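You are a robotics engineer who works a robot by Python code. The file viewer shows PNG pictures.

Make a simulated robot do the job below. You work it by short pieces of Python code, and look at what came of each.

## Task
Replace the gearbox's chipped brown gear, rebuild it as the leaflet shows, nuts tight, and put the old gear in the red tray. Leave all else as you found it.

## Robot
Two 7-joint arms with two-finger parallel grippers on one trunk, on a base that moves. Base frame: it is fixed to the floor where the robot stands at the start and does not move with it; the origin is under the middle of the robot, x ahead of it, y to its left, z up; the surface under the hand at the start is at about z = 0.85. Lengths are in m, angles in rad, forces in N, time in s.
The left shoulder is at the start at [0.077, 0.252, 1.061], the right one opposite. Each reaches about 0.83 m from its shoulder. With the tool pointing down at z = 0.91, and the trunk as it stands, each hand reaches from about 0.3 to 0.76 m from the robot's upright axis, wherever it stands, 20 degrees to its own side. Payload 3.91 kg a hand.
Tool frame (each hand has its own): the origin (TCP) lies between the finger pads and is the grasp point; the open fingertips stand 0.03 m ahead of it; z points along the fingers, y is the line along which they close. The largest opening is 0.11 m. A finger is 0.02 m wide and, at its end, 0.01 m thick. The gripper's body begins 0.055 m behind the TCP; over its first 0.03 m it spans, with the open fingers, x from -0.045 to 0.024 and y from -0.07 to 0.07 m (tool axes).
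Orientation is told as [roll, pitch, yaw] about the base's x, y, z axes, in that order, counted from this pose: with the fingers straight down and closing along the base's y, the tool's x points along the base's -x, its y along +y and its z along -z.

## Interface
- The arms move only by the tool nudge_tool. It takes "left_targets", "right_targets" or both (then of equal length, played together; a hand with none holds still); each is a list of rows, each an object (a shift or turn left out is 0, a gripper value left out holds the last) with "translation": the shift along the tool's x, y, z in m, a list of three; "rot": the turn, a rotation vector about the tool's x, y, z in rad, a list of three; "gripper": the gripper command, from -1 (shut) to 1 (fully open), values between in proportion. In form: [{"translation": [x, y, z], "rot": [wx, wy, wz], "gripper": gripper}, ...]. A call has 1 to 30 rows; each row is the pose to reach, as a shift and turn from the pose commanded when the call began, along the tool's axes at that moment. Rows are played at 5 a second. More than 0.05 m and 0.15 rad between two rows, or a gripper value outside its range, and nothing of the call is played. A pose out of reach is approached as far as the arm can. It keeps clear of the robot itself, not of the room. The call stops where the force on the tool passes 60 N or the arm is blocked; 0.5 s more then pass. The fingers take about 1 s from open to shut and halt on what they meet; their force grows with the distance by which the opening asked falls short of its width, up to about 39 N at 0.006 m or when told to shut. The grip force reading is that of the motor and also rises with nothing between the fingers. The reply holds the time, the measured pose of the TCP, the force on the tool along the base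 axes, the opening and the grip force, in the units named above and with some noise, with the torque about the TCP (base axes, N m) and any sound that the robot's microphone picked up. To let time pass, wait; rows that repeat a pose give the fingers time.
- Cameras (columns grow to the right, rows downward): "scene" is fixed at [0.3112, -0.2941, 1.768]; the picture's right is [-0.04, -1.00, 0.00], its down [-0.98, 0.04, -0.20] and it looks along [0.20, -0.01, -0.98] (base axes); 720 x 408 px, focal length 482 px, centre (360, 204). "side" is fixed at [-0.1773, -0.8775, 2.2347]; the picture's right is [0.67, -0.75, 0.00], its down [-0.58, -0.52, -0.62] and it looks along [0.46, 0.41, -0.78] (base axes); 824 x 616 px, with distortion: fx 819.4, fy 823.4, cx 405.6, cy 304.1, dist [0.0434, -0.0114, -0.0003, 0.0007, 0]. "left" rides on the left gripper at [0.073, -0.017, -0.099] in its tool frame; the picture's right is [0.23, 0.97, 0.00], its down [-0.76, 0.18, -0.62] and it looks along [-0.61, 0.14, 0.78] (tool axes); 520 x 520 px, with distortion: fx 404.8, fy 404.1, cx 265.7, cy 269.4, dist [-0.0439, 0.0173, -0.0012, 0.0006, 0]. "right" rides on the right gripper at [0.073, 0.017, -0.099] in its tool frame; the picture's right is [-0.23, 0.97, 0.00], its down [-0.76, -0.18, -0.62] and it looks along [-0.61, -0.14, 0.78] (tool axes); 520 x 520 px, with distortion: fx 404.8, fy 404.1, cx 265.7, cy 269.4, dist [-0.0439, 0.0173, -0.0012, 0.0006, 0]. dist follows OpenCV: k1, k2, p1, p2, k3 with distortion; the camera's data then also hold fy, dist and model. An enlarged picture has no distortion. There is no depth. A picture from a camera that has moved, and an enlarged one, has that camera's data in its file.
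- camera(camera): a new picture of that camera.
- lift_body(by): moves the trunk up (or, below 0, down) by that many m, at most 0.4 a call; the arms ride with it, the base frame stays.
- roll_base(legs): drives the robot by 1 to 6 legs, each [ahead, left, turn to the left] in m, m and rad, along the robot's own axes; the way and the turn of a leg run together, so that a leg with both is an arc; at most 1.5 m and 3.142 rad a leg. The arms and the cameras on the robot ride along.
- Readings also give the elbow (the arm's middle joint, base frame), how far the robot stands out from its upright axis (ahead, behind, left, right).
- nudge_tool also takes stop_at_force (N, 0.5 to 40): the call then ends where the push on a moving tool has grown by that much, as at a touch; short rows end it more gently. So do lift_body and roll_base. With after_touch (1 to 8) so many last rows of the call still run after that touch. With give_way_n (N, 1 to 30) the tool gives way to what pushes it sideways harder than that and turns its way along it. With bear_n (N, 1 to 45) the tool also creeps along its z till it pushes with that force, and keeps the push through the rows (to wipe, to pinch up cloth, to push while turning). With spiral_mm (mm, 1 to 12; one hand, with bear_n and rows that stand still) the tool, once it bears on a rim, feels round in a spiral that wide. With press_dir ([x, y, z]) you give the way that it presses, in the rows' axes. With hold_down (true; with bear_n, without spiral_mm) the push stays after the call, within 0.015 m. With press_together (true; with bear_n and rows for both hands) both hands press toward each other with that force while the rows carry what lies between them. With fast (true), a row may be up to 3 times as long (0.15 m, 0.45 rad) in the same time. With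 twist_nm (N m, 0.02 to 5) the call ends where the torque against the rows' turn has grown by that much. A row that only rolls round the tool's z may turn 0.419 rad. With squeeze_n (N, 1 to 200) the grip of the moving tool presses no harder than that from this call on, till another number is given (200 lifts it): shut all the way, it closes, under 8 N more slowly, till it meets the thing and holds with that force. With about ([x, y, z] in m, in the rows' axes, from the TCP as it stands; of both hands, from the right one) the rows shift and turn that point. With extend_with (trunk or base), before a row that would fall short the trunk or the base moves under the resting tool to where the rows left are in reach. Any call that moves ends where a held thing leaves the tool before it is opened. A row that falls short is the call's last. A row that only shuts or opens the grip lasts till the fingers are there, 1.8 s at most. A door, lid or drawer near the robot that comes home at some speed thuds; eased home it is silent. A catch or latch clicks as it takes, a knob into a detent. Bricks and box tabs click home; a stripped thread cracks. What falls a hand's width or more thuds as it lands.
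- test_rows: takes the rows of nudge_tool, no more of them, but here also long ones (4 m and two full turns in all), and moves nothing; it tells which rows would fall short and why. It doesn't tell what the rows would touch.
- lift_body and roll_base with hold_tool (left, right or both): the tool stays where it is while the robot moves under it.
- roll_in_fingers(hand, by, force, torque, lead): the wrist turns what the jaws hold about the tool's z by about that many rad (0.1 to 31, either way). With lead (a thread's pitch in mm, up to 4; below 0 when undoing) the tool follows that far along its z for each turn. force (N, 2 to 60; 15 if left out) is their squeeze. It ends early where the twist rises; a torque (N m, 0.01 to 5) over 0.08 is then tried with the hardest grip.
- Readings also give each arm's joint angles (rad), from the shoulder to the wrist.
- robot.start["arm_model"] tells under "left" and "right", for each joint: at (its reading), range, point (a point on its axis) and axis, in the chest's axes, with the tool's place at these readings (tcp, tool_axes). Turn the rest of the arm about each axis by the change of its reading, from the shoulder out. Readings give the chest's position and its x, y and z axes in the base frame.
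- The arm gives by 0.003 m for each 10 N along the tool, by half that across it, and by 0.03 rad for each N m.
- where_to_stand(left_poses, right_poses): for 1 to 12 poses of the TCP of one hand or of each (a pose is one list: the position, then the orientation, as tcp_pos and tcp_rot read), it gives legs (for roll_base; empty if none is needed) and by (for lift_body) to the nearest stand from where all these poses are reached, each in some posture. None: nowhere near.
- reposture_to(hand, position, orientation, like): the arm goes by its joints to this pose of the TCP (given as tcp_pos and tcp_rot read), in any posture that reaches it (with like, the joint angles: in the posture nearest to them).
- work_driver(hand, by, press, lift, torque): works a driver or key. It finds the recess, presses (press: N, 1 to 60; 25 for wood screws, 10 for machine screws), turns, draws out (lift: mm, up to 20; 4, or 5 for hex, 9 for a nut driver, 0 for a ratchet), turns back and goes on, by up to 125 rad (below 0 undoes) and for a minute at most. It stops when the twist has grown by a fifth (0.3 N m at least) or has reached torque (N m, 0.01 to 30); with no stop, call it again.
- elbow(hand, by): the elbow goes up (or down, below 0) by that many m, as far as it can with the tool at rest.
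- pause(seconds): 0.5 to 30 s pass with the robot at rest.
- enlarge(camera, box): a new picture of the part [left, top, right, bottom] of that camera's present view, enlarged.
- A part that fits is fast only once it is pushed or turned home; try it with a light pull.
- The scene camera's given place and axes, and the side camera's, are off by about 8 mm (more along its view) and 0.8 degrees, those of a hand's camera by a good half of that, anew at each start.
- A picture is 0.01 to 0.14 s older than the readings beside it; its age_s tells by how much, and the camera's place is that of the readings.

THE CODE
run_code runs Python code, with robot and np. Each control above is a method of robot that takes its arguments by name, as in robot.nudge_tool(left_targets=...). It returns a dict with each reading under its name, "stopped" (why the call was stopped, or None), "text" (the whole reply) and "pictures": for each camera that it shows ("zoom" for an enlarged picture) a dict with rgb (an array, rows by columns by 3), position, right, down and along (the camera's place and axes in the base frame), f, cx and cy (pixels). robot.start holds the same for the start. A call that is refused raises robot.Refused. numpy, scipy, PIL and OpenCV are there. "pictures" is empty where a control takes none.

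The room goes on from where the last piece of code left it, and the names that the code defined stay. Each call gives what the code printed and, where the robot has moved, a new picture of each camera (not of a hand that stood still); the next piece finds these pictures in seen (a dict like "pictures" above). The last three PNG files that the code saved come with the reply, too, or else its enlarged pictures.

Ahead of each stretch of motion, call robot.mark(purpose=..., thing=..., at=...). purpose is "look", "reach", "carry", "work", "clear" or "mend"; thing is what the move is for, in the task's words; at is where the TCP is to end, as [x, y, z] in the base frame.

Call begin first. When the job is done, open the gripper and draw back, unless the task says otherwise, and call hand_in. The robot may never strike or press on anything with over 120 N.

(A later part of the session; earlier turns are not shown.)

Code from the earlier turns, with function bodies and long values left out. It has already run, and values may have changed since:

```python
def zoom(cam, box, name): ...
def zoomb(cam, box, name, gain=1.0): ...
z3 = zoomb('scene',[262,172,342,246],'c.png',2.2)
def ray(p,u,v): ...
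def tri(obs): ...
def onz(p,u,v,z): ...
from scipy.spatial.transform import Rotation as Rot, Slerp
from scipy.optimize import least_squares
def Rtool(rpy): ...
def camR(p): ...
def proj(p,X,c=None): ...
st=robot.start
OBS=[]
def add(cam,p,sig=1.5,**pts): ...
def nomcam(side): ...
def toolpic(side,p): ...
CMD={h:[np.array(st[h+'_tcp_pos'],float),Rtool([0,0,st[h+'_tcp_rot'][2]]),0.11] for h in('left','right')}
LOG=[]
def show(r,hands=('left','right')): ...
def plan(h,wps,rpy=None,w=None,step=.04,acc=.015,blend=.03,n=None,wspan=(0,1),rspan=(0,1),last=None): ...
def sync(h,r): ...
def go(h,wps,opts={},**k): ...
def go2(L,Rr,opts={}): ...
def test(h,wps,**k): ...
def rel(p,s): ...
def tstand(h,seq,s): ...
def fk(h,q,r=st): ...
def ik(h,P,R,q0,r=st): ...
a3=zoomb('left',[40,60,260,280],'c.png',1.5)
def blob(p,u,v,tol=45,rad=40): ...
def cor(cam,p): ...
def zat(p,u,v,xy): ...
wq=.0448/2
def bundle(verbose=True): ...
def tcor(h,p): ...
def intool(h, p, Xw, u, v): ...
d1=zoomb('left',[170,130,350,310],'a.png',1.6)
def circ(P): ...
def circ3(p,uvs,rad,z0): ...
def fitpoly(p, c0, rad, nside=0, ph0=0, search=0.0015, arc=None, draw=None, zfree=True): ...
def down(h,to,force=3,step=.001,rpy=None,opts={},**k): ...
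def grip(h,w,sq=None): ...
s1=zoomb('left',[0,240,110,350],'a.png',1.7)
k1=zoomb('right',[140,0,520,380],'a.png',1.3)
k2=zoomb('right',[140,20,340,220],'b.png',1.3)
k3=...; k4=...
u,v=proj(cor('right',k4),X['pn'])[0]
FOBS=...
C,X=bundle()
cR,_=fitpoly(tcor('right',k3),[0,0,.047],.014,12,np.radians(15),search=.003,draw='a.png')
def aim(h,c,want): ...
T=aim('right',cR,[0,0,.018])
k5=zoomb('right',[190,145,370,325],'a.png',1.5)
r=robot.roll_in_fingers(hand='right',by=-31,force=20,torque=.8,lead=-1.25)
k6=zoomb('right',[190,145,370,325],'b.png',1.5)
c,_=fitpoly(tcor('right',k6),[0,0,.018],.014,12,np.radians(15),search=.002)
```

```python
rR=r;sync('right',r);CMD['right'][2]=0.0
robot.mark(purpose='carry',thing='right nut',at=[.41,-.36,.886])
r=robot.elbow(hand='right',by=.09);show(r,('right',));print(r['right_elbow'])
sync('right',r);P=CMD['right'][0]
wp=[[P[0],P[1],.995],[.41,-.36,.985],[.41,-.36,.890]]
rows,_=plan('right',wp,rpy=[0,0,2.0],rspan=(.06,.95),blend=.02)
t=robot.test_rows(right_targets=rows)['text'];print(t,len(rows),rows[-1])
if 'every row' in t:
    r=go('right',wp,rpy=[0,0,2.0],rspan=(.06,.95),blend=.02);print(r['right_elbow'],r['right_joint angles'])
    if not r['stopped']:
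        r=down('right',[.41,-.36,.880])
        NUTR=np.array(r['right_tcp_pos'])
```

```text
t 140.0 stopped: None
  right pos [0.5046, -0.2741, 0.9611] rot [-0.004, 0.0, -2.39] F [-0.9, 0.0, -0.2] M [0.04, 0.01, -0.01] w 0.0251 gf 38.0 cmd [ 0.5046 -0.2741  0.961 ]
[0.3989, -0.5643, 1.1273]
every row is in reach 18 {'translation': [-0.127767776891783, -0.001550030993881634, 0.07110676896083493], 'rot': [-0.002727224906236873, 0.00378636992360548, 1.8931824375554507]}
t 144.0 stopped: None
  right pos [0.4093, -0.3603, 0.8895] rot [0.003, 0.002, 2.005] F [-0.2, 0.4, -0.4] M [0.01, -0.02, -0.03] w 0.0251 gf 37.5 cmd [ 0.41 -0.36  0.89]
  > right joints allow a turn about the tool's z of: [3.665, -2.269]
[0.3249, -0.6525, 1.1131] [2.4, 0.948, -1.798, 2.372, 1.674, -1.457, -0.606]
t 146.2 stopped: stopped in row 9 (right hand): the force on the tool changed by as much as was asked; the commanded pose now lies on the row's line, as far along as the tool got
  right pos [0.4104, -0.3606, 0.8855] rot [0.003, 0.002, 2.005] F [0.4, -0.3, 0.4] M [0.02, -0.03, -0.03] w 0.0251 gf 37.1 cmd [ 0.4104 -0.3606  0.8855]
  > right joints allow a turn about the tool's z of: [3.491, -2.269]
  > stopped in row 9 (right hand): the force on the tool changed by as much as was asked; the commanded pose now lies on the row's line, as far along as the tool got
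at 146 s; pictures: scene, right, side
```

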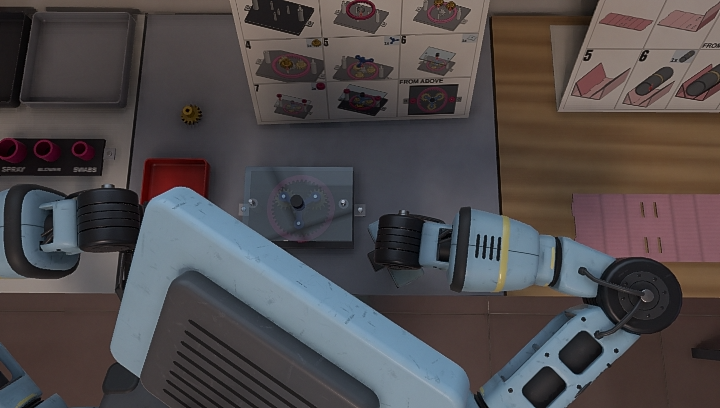

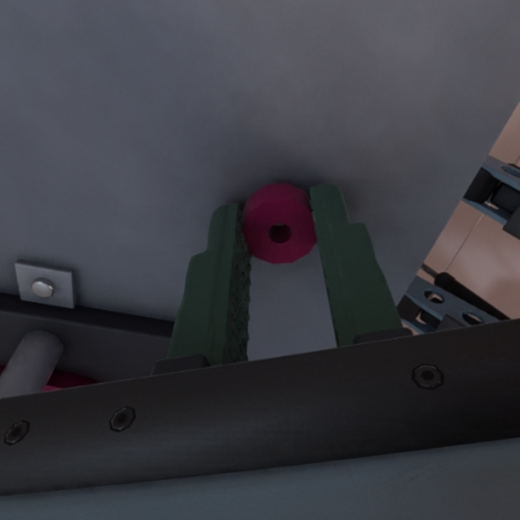

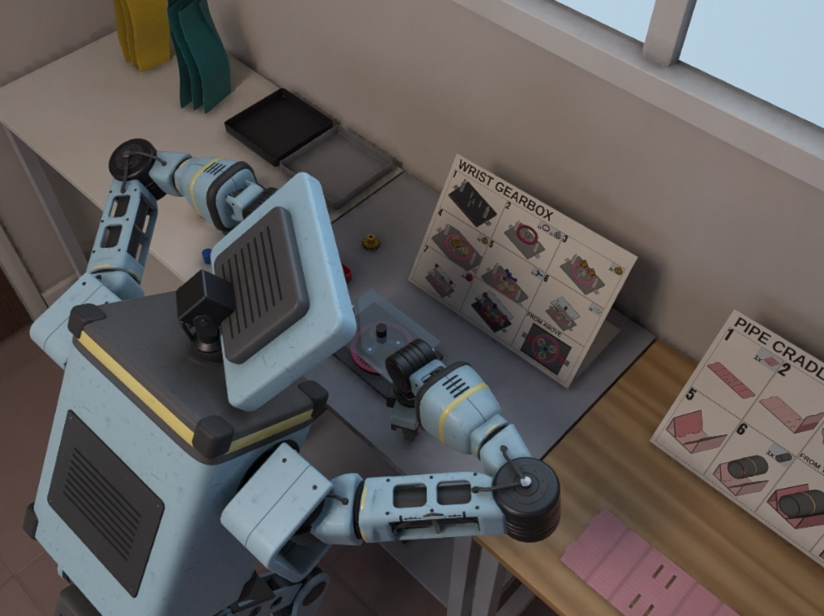

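```python
def wpic(h,p,r):
    o,M=nomcam(h);R=Rtool(r[h+'_tcp_rot']);q=dict(p);M=R@M
    q.update(position=np.array(r[h+'_tcp_pos'])+R@o,right=M[:,0],down=M[:,1],along=M[:,2]);return q
def match(h,p):
    return min((wpic(h,p,r) for r in [st]+LOG),key=lambda q:np.linalg.norm(q['position']-p['position'])+.1*np.linalg.norm(q['along']-p['along']))
add('left',d1,ls=(266.4,272.5),lt=(453,22));add('left',s1,ls=(191,437))
add('right',k5,rs=blob(k5,259,238));add('right',k6,rt=(373,78))
done=set()
for i,(c,p,n,u,v,s) in enumerate(OBS):
    if c in('left','right'):
        q=match(c,p);OBS[i]=(c,q,n,u,v,s)
        if tuple(p['position']) not in done: done.add(tuple(p['position']));print(c,p['position']-q['position'],Rot.from_matrix(camR(q).T@camR(p)).as_rotvec())
C,X=bundle()
fitpoly(cor('scene',z3),[.506,-.1935,.935],.010,12,0,search=.0015)
fitpoly(cor('left',match('left',a3)),[.506,-.1935,.935],.010,12,0,search=.0015,draw='a.png')
cov0=zoomb('scene',[230,150,380,260],'b.png',1.7)
```

```text
blob (259, 238) -> 259.0 237.8 1557
left [-0.     -0.0021  0.0011] [ 0.0012 -0.0013 -0.0003]
right [-0.0001  0.0001 -0.0016] [-0.0011 -0.0009 -0.0002]
left [-0.0004 -0.0007 -0.0001] [ 0.0008 -0.0009 -0.0009]
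left [-0.0008 -0.0025  0.0009] [ 0.0007  0.0014 -0.002 ]
right [ 0.0002 -0.0004 -0.0008] [ 0.0014 -0.0022  0.0023]
right [-0.0003  0.0013 -0.0016] [ 0.0002 -0.0022  0.0026]
left [ 0.0003 -0.0004  0.001 ] [ 0.0012 -0.0014 -0.0015]
left [-0.0006 -0.0003 -0.0003] [ 0.0011  0.0003 -0.0025]
right [-0.0005  0.0005 -0.0014] [-0.0003 -0.0026  0.0016]
right [-0.0003 -0.0015 -0.0013] [0.0006 0.0007 0.0019]
  fres left [-0.01, -0.055, 0.03] [-0.9012 -5.9239]
scene [ 0.0054 -0.0063  0.0077  0.0132 -0.0046 -0.0116]
side [ 0.001   0.0044  0.0137  0.0003 -0.0052  0.0036]
left [ 0.0005 -0.0013  0.0118  0.0025  0.001   0.011 ]
right [-0.0052 -0.0016 -0.0042  0.0036  0.0016  0.0047]
knob [ 0.5069 -0.1924  0.9336] [0.0004 0.0003 0.0009]
ls [ 0.51   -0.1104  0.9298] [0.0004 0.0003 0.0009]
lt [ 0.5112 -0.0803  0.8558] [0.0004 0.0004 0.001 ]
pl [ 0.5251 -0.1637  0.8948] [0.0004 0.0003 0.0009]
pn [ 0.4731 -0.1911  0.8948] [0.0003 0.0003 0.0009]
pr [ 0.5228 -0.2223  0.8948] [0.0004 0.0003 0.0009]
rs [ 0.5039 -0.2744  0.9298] [0.0004 0.0003 0.0009]
rt [ 0.5028 -0.3042  0.8558] [0.0004 0.0004 0.001 ]
spare [0.7081 0.0287 0.875 ] [0.0012 0.0007 0.0015]
sw [0.6331 0.1881 0.8536] [0.0021 0.0019 0.0032]
tc [ 0.3331 -0.565   0.8494] [0.001  0.001  0.0024]
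cost 30.117212951172906 finger [-0.0002  0.0006 -0.0001]
fit: at given z [ 0.5065 -0.1923  0.935 ] r 0.01106 | by size [ 0.4885 -0.2026  1.014 ] phase -2.0 med err mm 0.039
fit: at given z [ 0.5072 -0.1926  0.935 ] r 0.01104 | by size [ 0.4976 -0.1881  0.96  ] phase -2.0 med err mm 0.031
at 146 s; pictures: a.png, b.png
```

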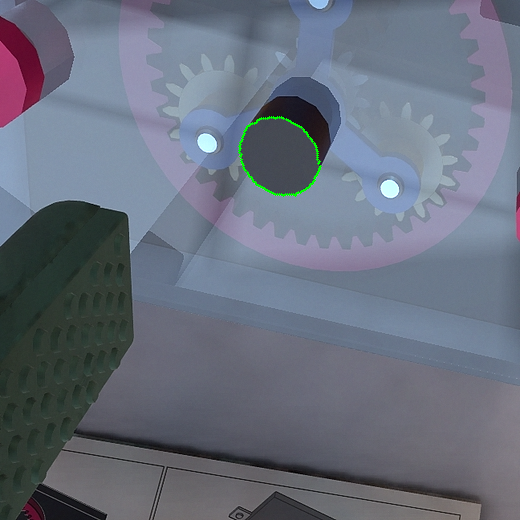

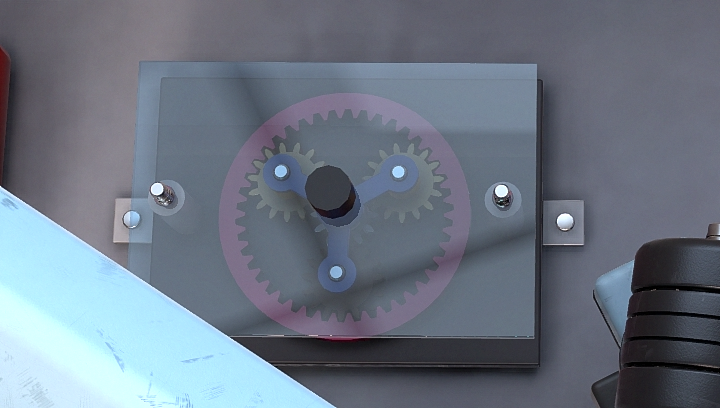

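```python
def look(h,box,name=None,gain=1.5):
    p=zoomb(h,box,name,gain) if name else robot.enlarge(camera=h,box=box)['pictures']['zoom']
    return cor(h,wpic(h,p,LOG[-1])),tcor(h,p)
robot.mark(purpose='clear',thing='right nut',at=[.41,-.36,.98])
grip('right',.042)
robot.mark(purpose='reach',thing='cover knob',at=[.5069,-.1924,.9495])
r=go('right',[[.4104,-.3606,1.0],[.5069,-.1924,1.0],[.5069,-.1924,.9495]],rpy=[0,0,.226],rspan=(.08,.92),blend=.025)
w,t=look('right',[190,145,370,325],'a.png')
fitpoly(t,[0,0,.0155],.011,12,np.radians(15),search=.002);fitpoly(w,[.5069,-.1924,.934],.011,12,np.radians(-2),search=.002)
cvw0,cvt0=look('right',[0,0,520,520],'b.png')
```

```text
t 146.7 stopped: None
  right pos [0.4104, -0.3606, 0.8855] rot [0.003, 0.002, 2.005] F [0.6, -0.8, 0.1] M [0.02, -0.01, 0.0] w 0.0417 gf 0.0 cmd [ 0.4104 -0.3606  0.8855]
  > right joints allow a turn about the tool's z of: [3.491, -2.269]
t 150.8 stopped: None
  right pos [0.5056, -0.1938, 0.9519] rot [-0.004, -0.001, 0.222] F [0.3, -0.4, 0.0] M [0.0, 0.01, -0.01] w 0.0417 gf 0.1 cmd [ 0.5069 -0.1924  0.9495]
  > right joints allow a turn about the tool's z of: [2.094, -4.189]
fit: at given z [0.0001 0.0008 0.0155] r 0.01101 | by size [0.0002 0.0008 0.0154] phase 14.8 med err mm 0.013
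fit: at given z [ 0.5069 -0.193   0.934 ] r 0.01124 | by size [ 0.5052 -0.1931  0.9366] phase -2.1 med err mm 0.012
at 151 s; pictures: scene, right, side, a.png, b.png
```

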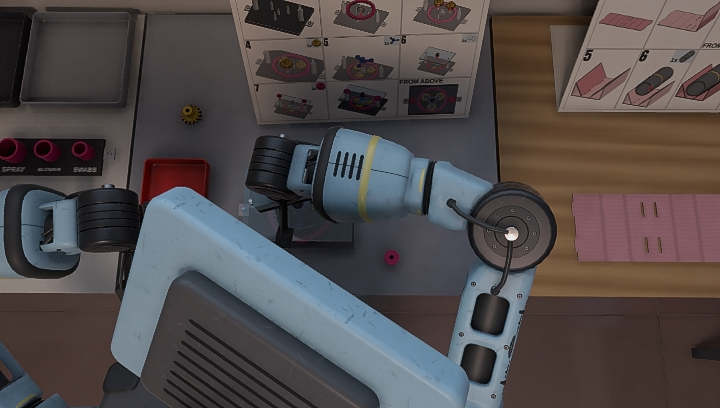

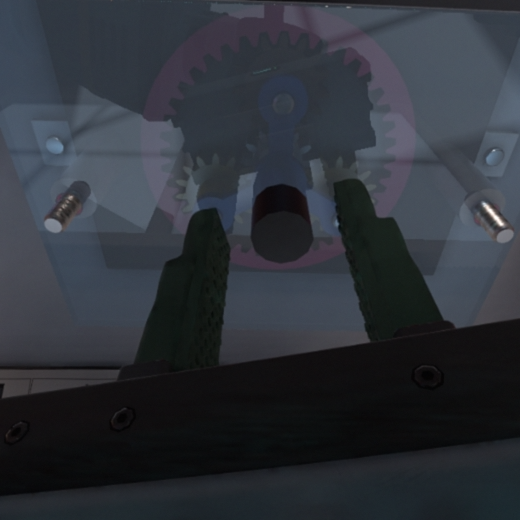

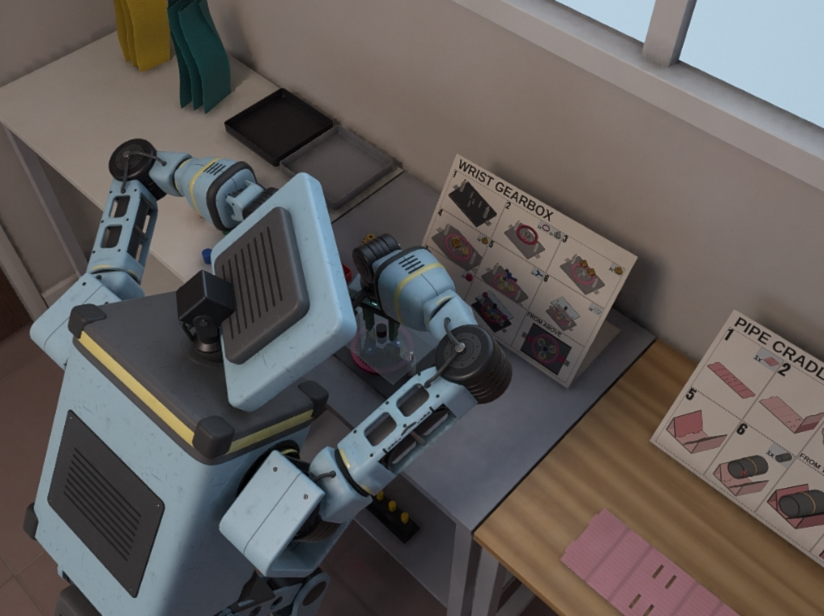

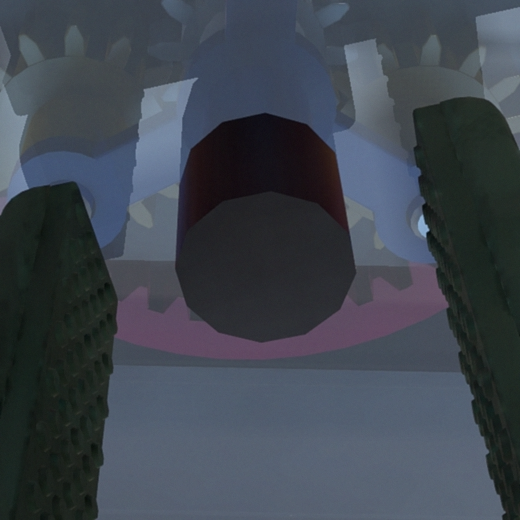

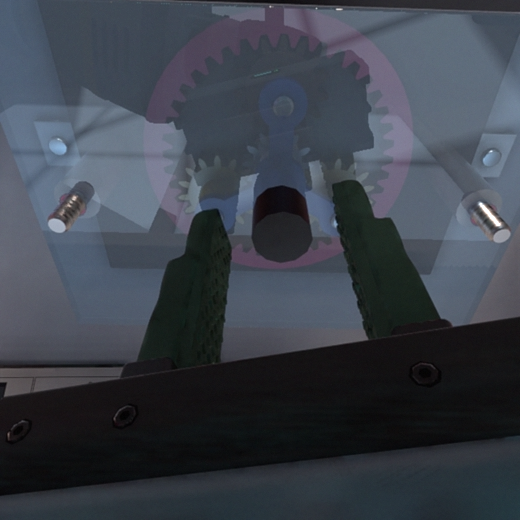

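```python
r=grip('right',0,sq=200)
COVER=[CMD['right'][0].copy(),CMD['right'][1].copy(),r]
hRw0,hRt0=look('right',[20,160,110,250],'a.png');hLw0,hLt0=look('right',[430,165,520,255],'b.png')
kw0,kt0=look('right',[190,145,370,325]);fitpoly(kt0,[0,0,.0155],.011,12,np.radians(15),search=.001)
cvw0,cvt0=look('right',[0,0,520,520])
robot.mark(purpose='carry',thing='cover',at=[.535,-.445,.888])
r=go('right',[CMD['right'][0]+[0,0,.028]],step=.005,acc=.003,opts=dict(stop_at_force=12))
hRw1,hRt1=look('right',[20,130,140,250],'c.png');hLw1,hLt1=look('right',[400,135,520,255])
```

```text
t 151.3 stopped: None
  right pos [0.5052, -0.1936, 0.9521] rot [-0.004, -0.001, 0.222] F [-0.6, -0.7, 0.9] M [-0.04, -0.01, 0.0] w 0.021 gf 38.7 cmd [ 0.5069 -0.1924  0.9495]
  > right joints allow a turn about the tool's z of: [2.094, -4.189]
fit: at given z [0.     0.0001 0.0155] r 0.01098 | by size [-0.0001  0.0001  0.0157] phase 14.7 med err mm 0.034
t 153.2 stopped: None
  right pos [0.5069, -0.1936, 0.9785] rot [-0.004, -0.001, 0.222] F [0.4, 0.5, -2.3] M [-0.01, 0.02, -0.04] w 0.021 gf 38.8 cmd [ 0.5069 -0.1924  0.9775]
  > right joints allow a turn about the tool's z of: [2.094, -4.189]
at 153 s; pictures: scene, right, side, a.png, b.png, c.png
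```

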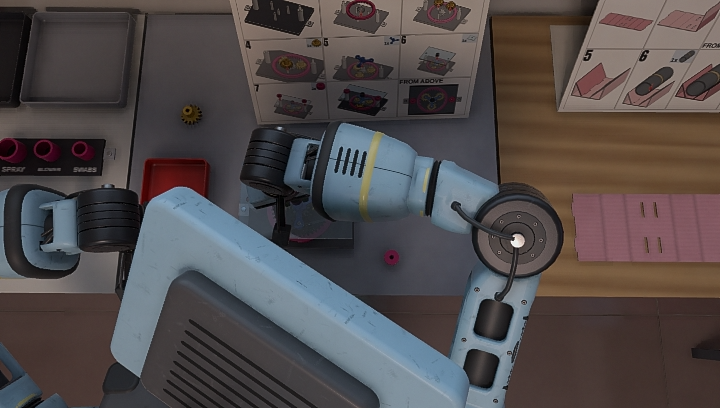

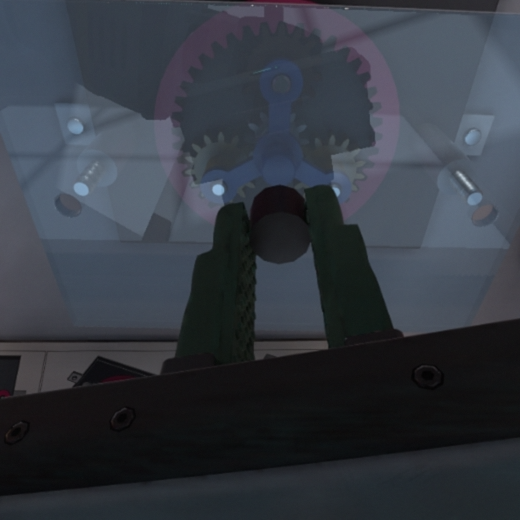

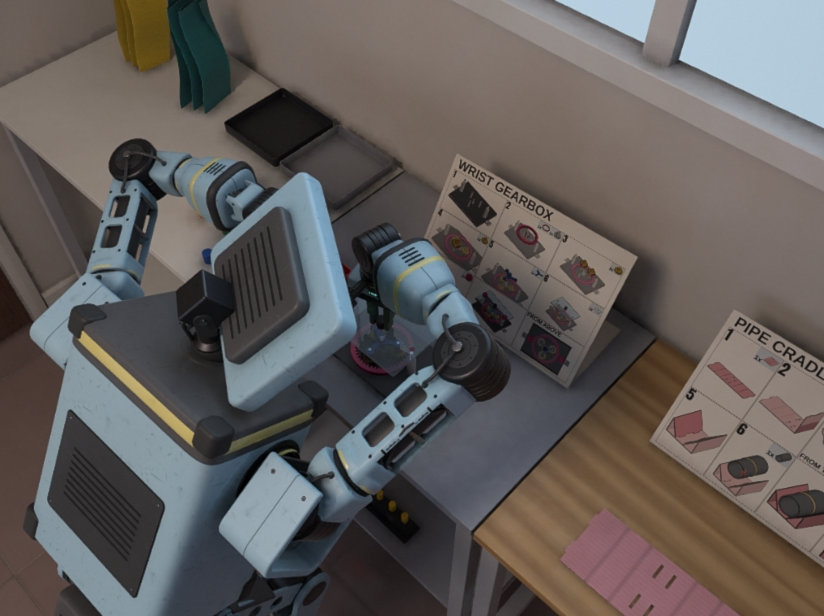

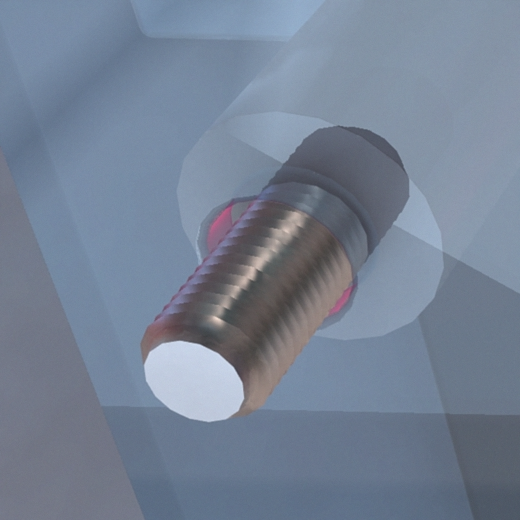

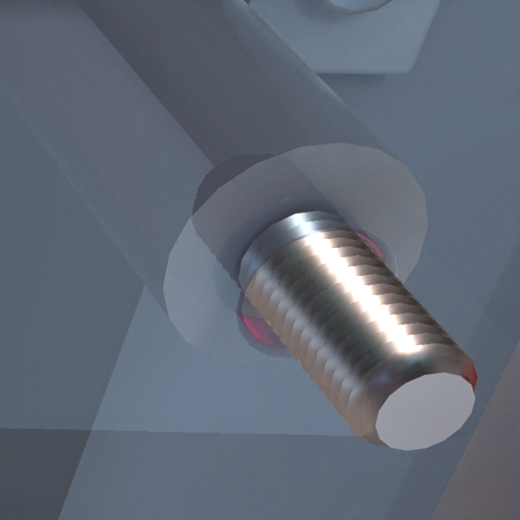

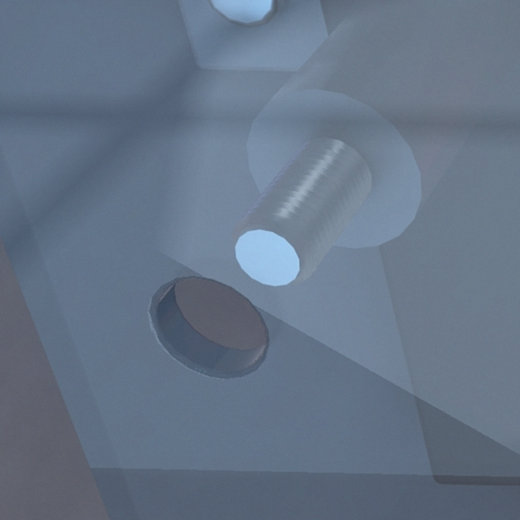

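```python
r=go('right',[[.507,-.205,.992],[.535,-.445,.99],[.535,-.445,.891]],blend=.025);print(r['right_elbow'])
if not r['stopped']:
    r=down('right',[.535,-.445,.880])
    COVP=np.array(r['right_tcp_pos'])
w,t=look('right',[190,145,370,325]);fitpoly(t,[0,0,.0155],.011,12,np.radians(15),search=.001)
o1=zoomb('scene',[262,172,342,246],'a.png',2.0)
o2=zoomb('side',[335,300,450,400],'b.png',1.7)
```

```text
t 155.8 stopped: None
  right pos [0.5345, -0.4467, 0.8925] rot [-0.004, 0.001, 0.223] F [-0.4, 0.5, -1.3] M [0.01, 0.03, 0.01] w 0.021 gf 38.2 cmd [ 0.535 -0.445  0.891]
  > right joints allow a turn about the tool's z of: [2.269, -3.665]
[0.3186, -0.6634, 1.122]
t 157.4 stopped: stopped in row 6 (right hand): the force on the tool changed by as much as was asked; the commanded pose now lies on the row's line, as far along as the tool got
  right pos [0.5334, -0.4458, 0.8906] rot [-0.002, 0.0, 0.22] F [-0.9, -1.4, 0.5] M [0.14, 0.09, 0.0] w 0.021 gf 39.4 cmd [ 0.5334 -0.4458  0.8906]
  > right joints allow a turn about the tool's z of: [2.269, -3.665]
  > stopped in row 6 (right hand): the force on the tool changed by as much as was asked; the commanded pose now lies on the row's line, as far along as the tool got
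fit: at given z [-0.      0.0001  0.0155] r 0.01098 | by size [-0.0002  0.0001  0.0157] phase 14.6 med err mm 0.034
at 157 s; pictures: scene, right, side, a.png, b.png
```

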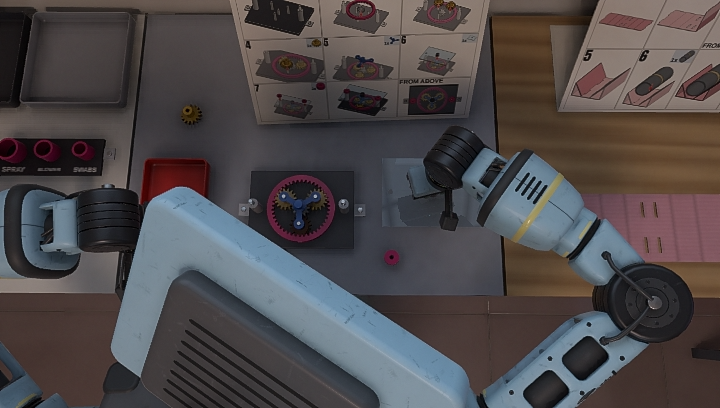

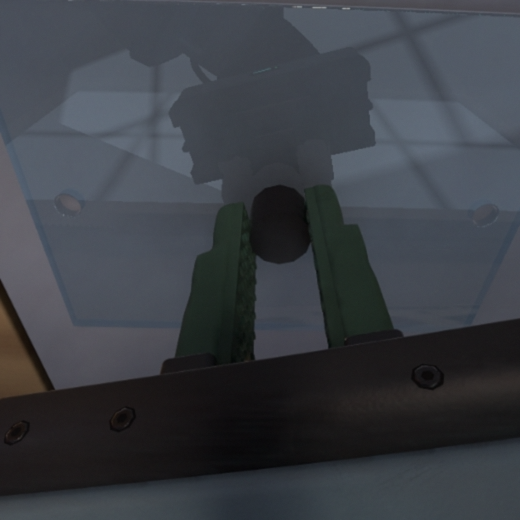

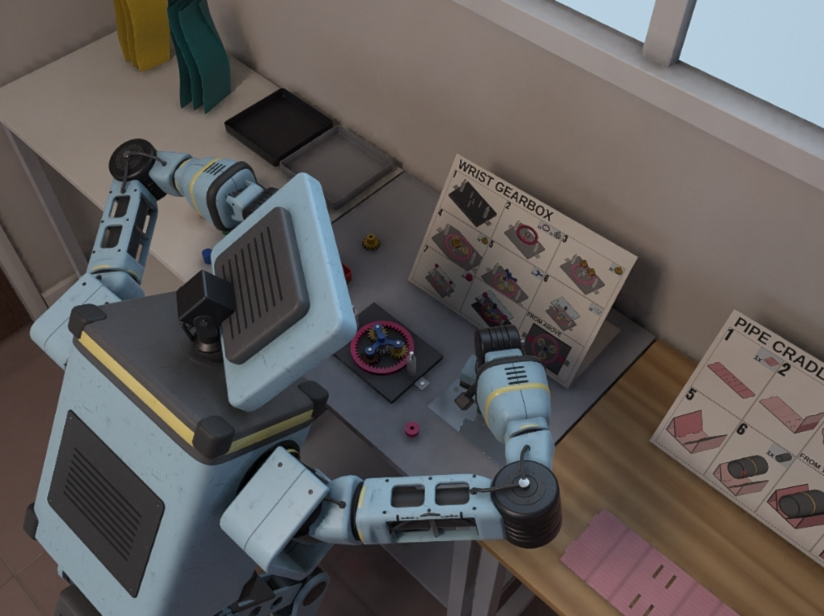

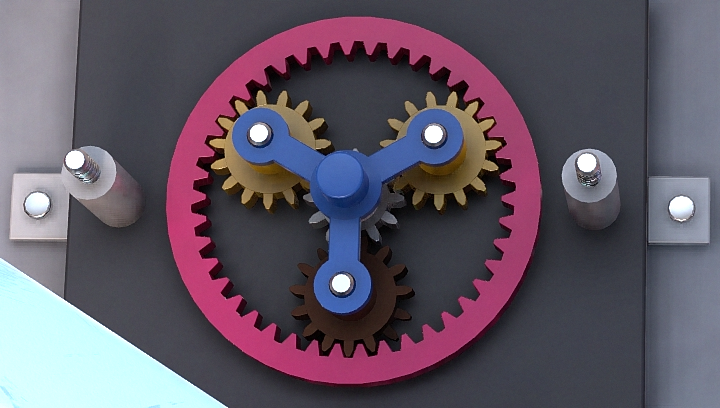

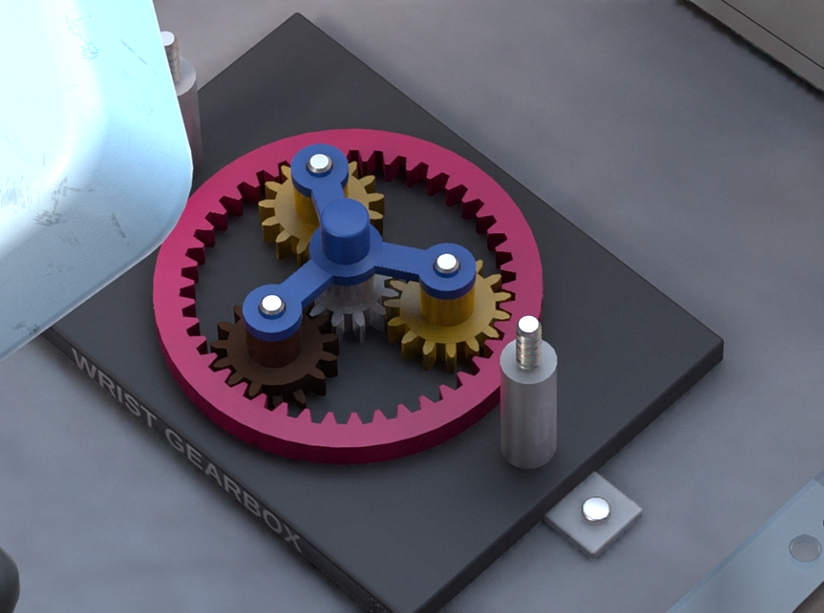

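```python
so,si=cor('scene',o1),cor('side',o2)
cb,e=tri([(so,339,174),(si,345,218)]);print('boss top',cb,e)
print('boss d',np.linalg.norm(onz(si,322,218,cb[2])-onz(si,369,218,cb[2])))
e=onz(si,346,238,cb[2]);print('boss base',zat(si,347,263,e))
print('carrier top', zat(si,272,308,X['pn']), zat(si,447,267,X['pr']))
zt=zat(si,272,308,X['pn'])[2];e=onz(si,273,331,zt);print('carrier bottom',zat(si,273,340,e))
print('gear top',zat(si,448,308,X['pr']))
print('ring top',zat(si,348,288,(X['pn']+X['pl']+X['pr'])/3))
Xc=(X['pn']+X['pl']+X['pr'])/3;print(Xc,[np.linalg.norm(X[k]-Xc) for k in('pn','pl','pr')])
fitpoly(so,[Xc[0],Xc[1],.872],.0635,search=.003);fitpoly(si,[Xc[0],Xc[1],.872],.0635,search=.002,arc=[(-40,130)])
```

```text
boss top [ 0.5074 -0.192   0.9069] [2.4308780168422868e-05, 2.4308780168715856e-05]
boss d 0.015157797330244317
boss base [ 0.5017 -0.1976  0.8931]
carrier top [ 0.4732 -0.1911  0.8921] [ 0.5228 -0.2222  0.8917]
carrier bottom [ 0.4667 -0.1974  0.8871]
gear top [ 0.5228 -0.2222  0.8687]
ring top [ 0.507  -0.1923  0.8687]
[ 0.507  -0.1923  0.8948] [np.float64(0.033923477817517596), np.float64(0.0338976931336621), np.float64(0.033861116037166905)]
fit: at given z [ 0.5067 -0.1925  0.872 ] r 0.06402 | by size [ 0.5052 -0.1934  0.8793] phase 0.0 med err mm 0.041
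fit: at given z [ 0.5065 -0.1928  0.872 ] r 0.06379 | by size [ 0.5034 -0.1959  0.8781] phase 0.0 med err mm 0.069
at 157 s; pictures: none, as the robot has not moved
```

```python
robot.mark(purpose='clear',thing='cover',at=[.535,-.445,.96])
CMD['right'][0]=np.array([.535,-.445,.8888]);CMD['right'][1]=Rtool([0,0,.226]);COVC=CMD['right'][0].copy()
grip('right',.034)
robot.mark(purpose='reach',thing='blue carrier',at=[.507,-.1923,.9255])
r=go('right',[[.535,-.445,.99],[.507,-.1923,.99],[.507,-.1923,.948]],rpy=[0,0,1.007],w=.03,rspan=(.15,.9),wspan=(.2,.6),blend=.03)
w,t=look('right',[170,80,390,300],'a.png',2)
cB,_=fitpoly(t,[0,0,.041],.008,search=.002,draw='b.png',zfree=False)
cw,ct=look('right',[110,10,450,350],'c.png',2)
```

```text
t 158.0 stopped: None
  right pos [0.5333, -0.4463, 0.8906] rot [0.0, -0.001, 0.223] F [0.6, 0.5, 0.2] M [0.04, 0.0, 0.03] w 0.034 gf 0.1 cmd [ 0.535  -0.445   0.8888]
  > right joints allow a turn about the tool's z of: [2.269, -3.665]
t 160.8 stopped: None
  right pos [0.5078, -0.1933, 0.948] rot [0.0, 0.002, 1.006] F [-0.2, 0.7, 0.5] M [0.01, 0.02, -0.01] w 0.031 gf 0.1 cmd [ 0.507  -0.1923  0.948 ]
  > right joints allow a turn about the tool's z of: [2.967, -3.316]
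fit: at given z [-0.0014  0.0012  0.041 ] r 0.00796 | by size [-0.0018  0.0011  0.0418] phase 0.0 med err mm 0.093
at 161 s; pictures: scene, right, side, a.png, b.png, c.png
```

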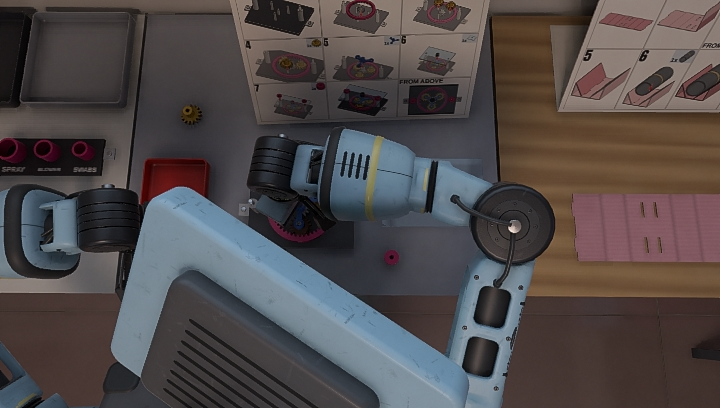

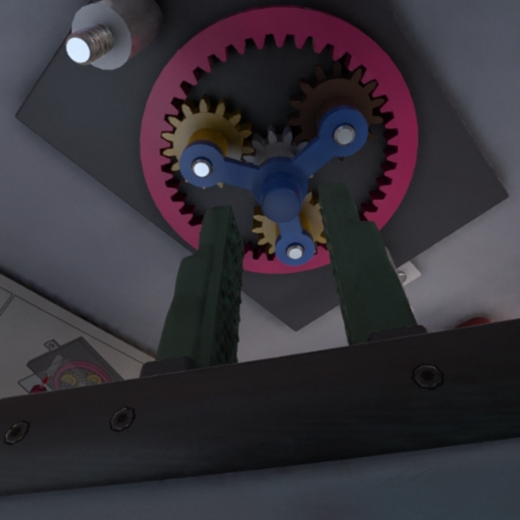

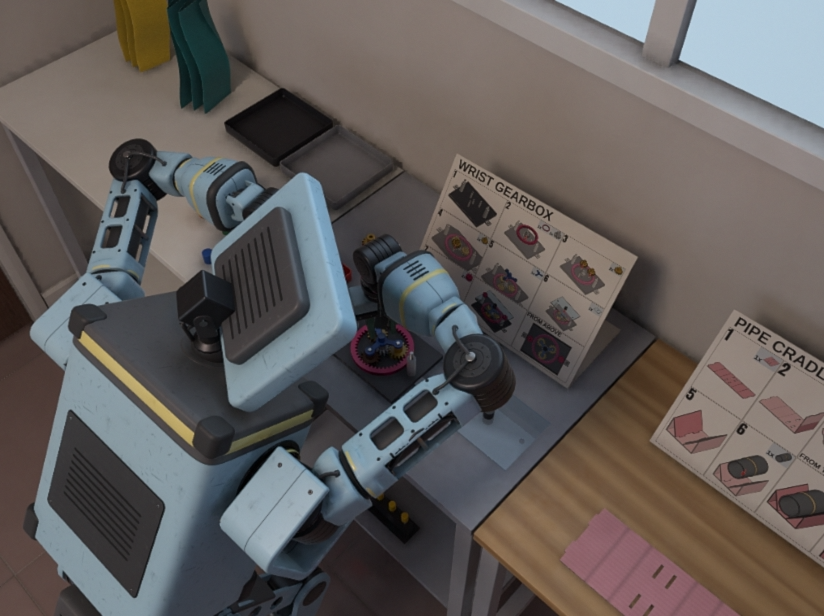

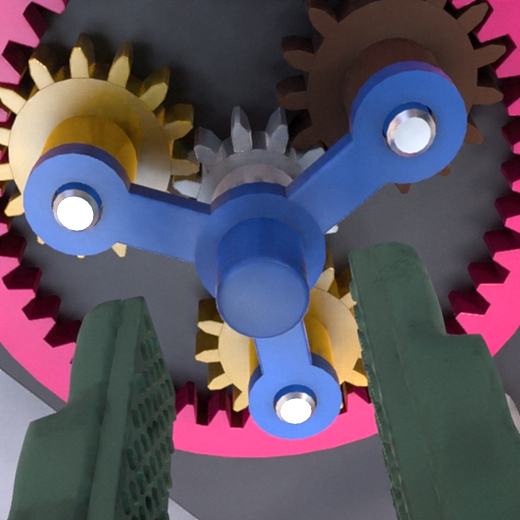

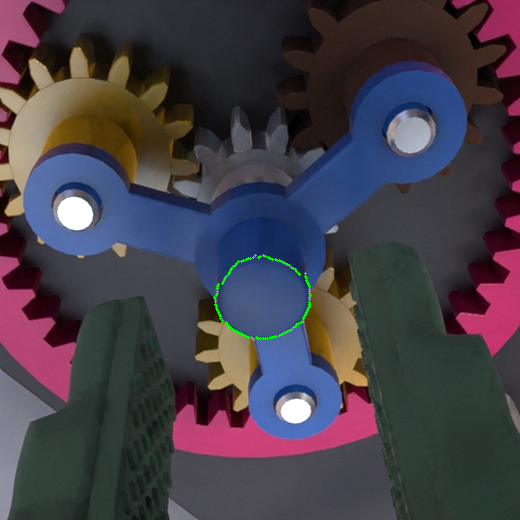

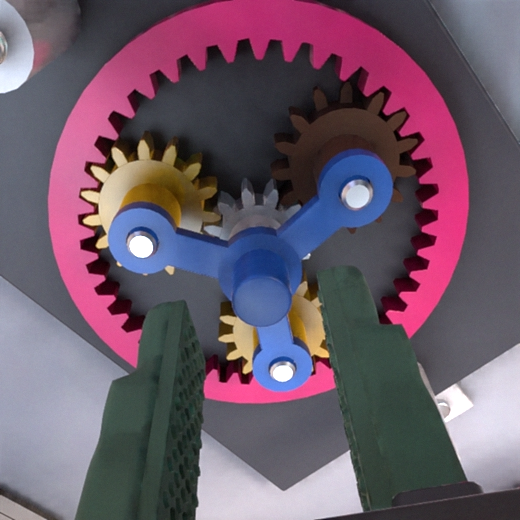

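```python
def locate(h,t,pts,r=None,model=None):
    # place of the gearbox in the tool frame from seen pin or stud tops; tilt from the reading
    r=r or LOG[-1];model=model or X;R=Rtool(r[h+'_tcp_rot']);P=np.array(r[h+'_tcp_pos'])
    def tf(x,W): return (Rot.from_rotvec([0,0,x[3]]).as_matrix()@R).T@(W-(P+x[:3]))
    def f(x): return np.concatenate([proj(t,tf(x,model[n]))[0]-uv for n,uv in pts.items()]+[x[:3]/.004,[x[3]/.01]])
    s=least_squares(f,np.zeros(4),x_scale=.001);print('tcp by sight',P+s.x[:3],'dyaw %.4f'%s.x[3],'res',s.fun[:-4].round(1))
    return P+s.x[:3],(lambda W:tf(s.x,np.array(W)))
Pt,tf=locate('right',t,dict(pr=blob(t,74,213),pn=blob(t,412,135,30),pl=blob(t,295,409)))
print(tf([Xc[0],Xc[1],.907]))
T=CMD['right'][0]+(np.array([Xc[0],Xc[1],.9245])-Pt);print(T)
r=go('right',[T],acc=.006)
w,t=look('right',[170,110,390,330],'a.png',2)
cB,_=fitpoly(t,[0,0,.0175],.008,search=.002,zfree=False)
```

```text
blob (74, 213) -> 74.7 213.1 839
blob (412, 135) -> 409.2 132.9 1256
blob (295, 409) -> 295.4 410.6 554
tcp by sight [ 0.5073 -0.1938  0.9486] dyaw -0.0062 res [-0.6  0.4  0.7  0.5 -0.1 -1. ]
[-0.0011  0.001   0.0416]
[ 0.5067 -0.1909  0.9239]
t 162.1 stopped: None
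  right pos [0.5064, -0.191, 0.9244] rot [0.0, 0.002, 1.006] F [-0.3, 0.5, 0.2] M [0.0, 0.02, 0.02] w 0.031 gf 0.0 cmd [ 0.5067 -0.1909  0.9239]
  > right joints allow a turn about the tool's z of: [2.967, -3.316]
fit: at given z [-0.0001 -0.0006  0.0175] r 0.00803 | by size [ 0.0001 -0.0005  0.0171] phase 0.0 med err mm 0.048
at 162 s; pictures: scene, right, side, a.png
```

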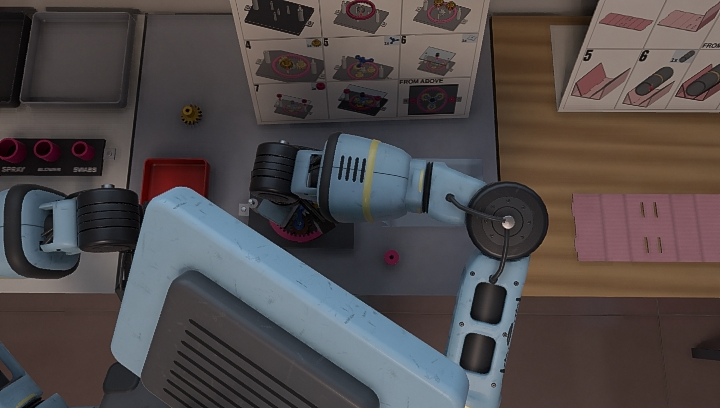

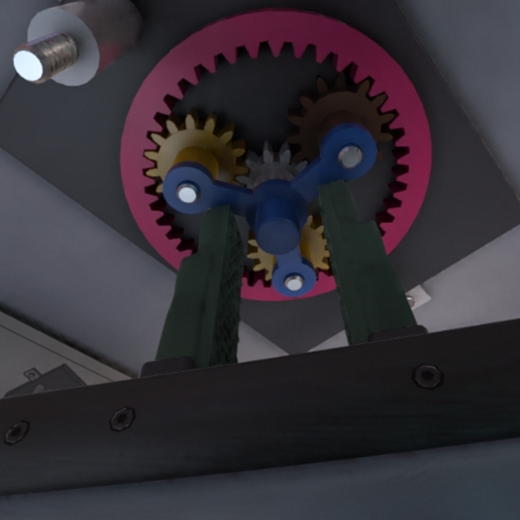

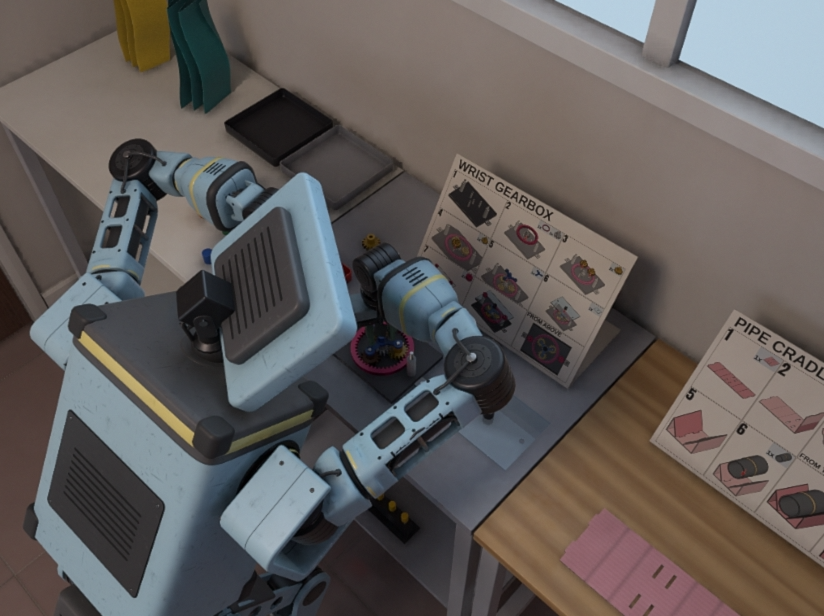

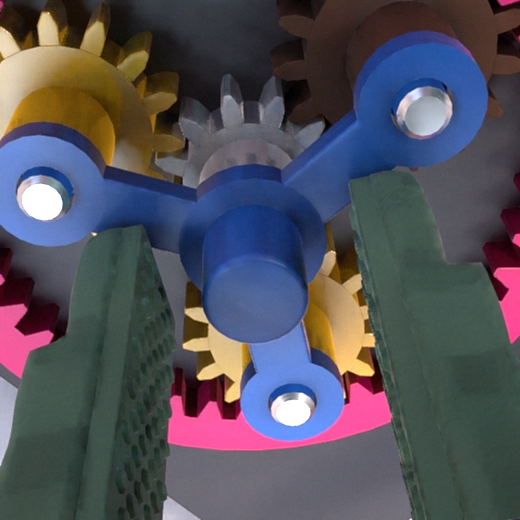

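```python
r=grip('right',0)
CARR=[CMD['right'][0].copy(),CMD['right'][1].copy(),r]
caw0,cat0=look('right',[155,95,390,330],'a.png',2)
robot.mark(purpose='carry',thing='blue carrier',at=[.50,-.42,1.0])
r=go('right',[CMD['right'][0]+[0,0,.02]],step=.005,acc=.003,opts=dict(stop_at_force=12))
caw1,cat1=look('right',[155,95,390,330],'b.png',2);CARR1=r
_=zoomb('side',[335,300,450,400],'c.png',1.7)
```

```text
t 162.6 stopped: None
  right pos [0.5066, -0.1911, 0.9246] rot [0.0, 0.002, 1.006] F [1.1, -1.5, 0.9] M [-0.03, 0.0, 0.0] w 0.0143 gf 39.5 cmd [ 0.5067 -0.1909  0.9239]
  > right joints allow a turn about the tool's z of: [2.967, -3.316]
t 164.1 stopped: None
  right pos [0.5066, -0.1909, 0.9451] rot [0.0, 0.002, 1.006] F [-0.1, -0.4, 0.0] M [0.0, 0.02, 0.02] w 0.0143 gf 38.6 cmd [ 0.5067 -0.1909  0.9439]
  > right joints allow a turn about the tool's z of: [2.967, -3.316]
at 164 s; pictures: scene, right, side, a.png, b.png, c.png
```

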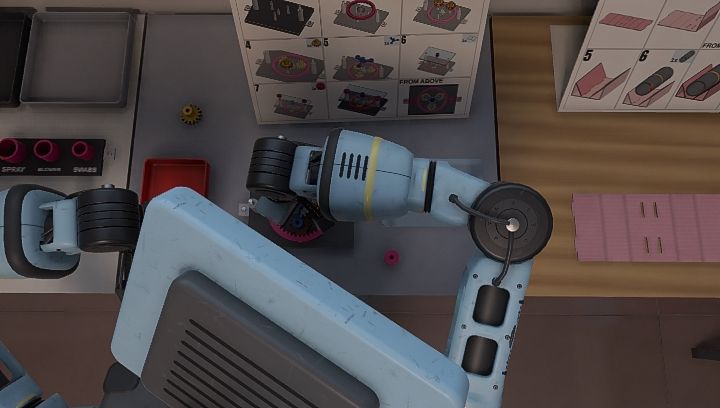

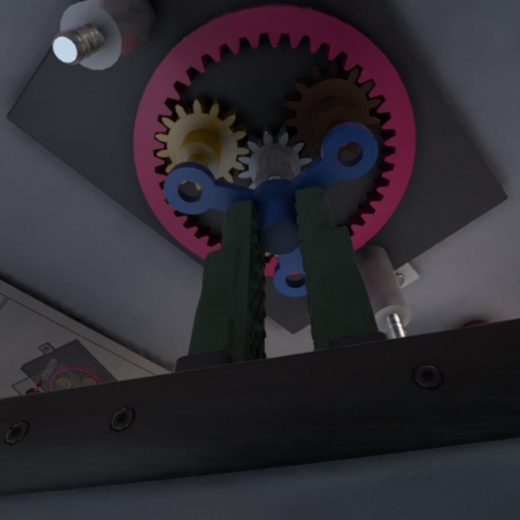

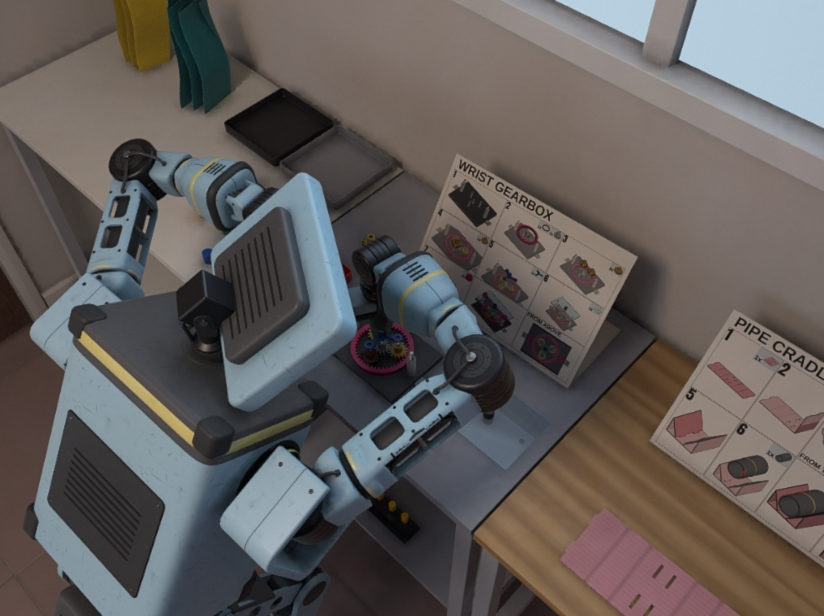

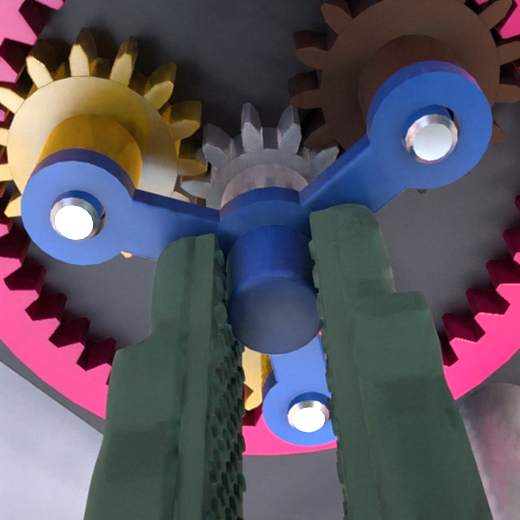

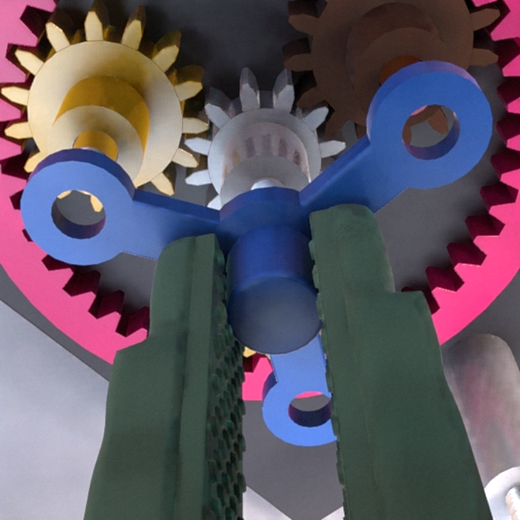

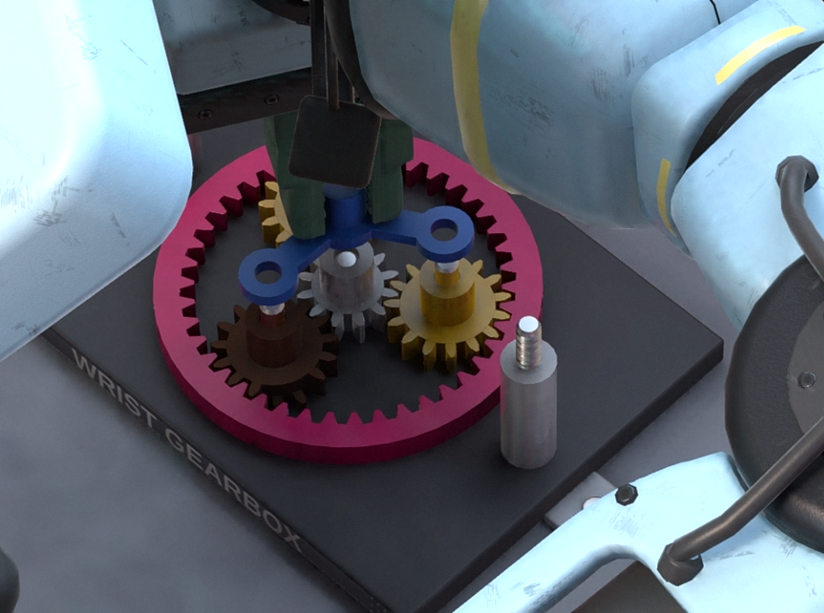

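```python
def go2d(L,Rr,dl=0,dr=0):
    a,ea=plan('left',**L);b,eb=plan('right',**Rr)
    a=[{'translation':[0,0,0]}]*dl+a;b=[{'translation':[0,0,0]}]*dr+b
    n=max(len(a),len(b));a+=[a[-1]]*(n-len(a));b+=[b[-1]]*(n-len(b))
    t=robot.test_rows(left_targets=a,right_targets=b)['text']
    print(t,n,'least gap',min(np.linalg.norm((CMD['left'][0]+CMD['left'][1]@x['translation']-CMD['right'][0]-CMD['right'][1]@y['translation'])[:2]) for x,y in zip(a,b)))
    assert 'every row' in t
    r=robot.nudge_tool(left_targets=a,right_targets=b);CMD['left']=ea;CMD['right']=eb
    if r['stopped']: sync('left',r);sync('right',r)
    show(r);print(r['left_elbow'],r['right_elbow']);return r
PN=X['pn'].copy()
robot.mark(purpose='reach',thing='chipped brown gear',at=[PN[0],PN[1],.9035])
r=go2d(dict(wps=[[PN[0],PN[1],.985],[PN[0],PN[1],.935]],w=.032),dict(wps=[[.5067,-.191,.995],[.50,-.42,.995]]),dl=4)
gw,gt=look('left',[120,50,420,350],'a.png',2)
gw2,gt2=look('left',[190,90,350,250],'b.png',3)
```

```text
every row is in reach 13 least gap 0.21331456285214648
t 167.1 stopped: None
  left pos [0.4738, -0.1909, 0.9364] rot [0.002, 0.001, -0.297] F [0.1, 0.1, 0.4] M [-0.04, -0.01, 0.02] w 0.0331 gf 0.1 cmd [ 0.4731 -0.1911  0.935 ]
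  right pos [0.4988, -0.4213, 0.9961] rot [0.0, 0.002, 1.006] F [-0.5, -0.6, -0.7] M [0.01, 0.0, -0.03] w 0.0143 gf 38.8 cmd [ 0.5   -0.42   0.995]
  > left joints allow a turn about the tool's z of: [4.189, -1.745]
  > right joints allow a turn about the tool's z of: [2.967, -2.967]
[0.4481, 0.116, 1.1207] [0.3081, -0.6614, 1.1485]
at 167 s; pictures: scene, right, left, side, a.png, b.png
```

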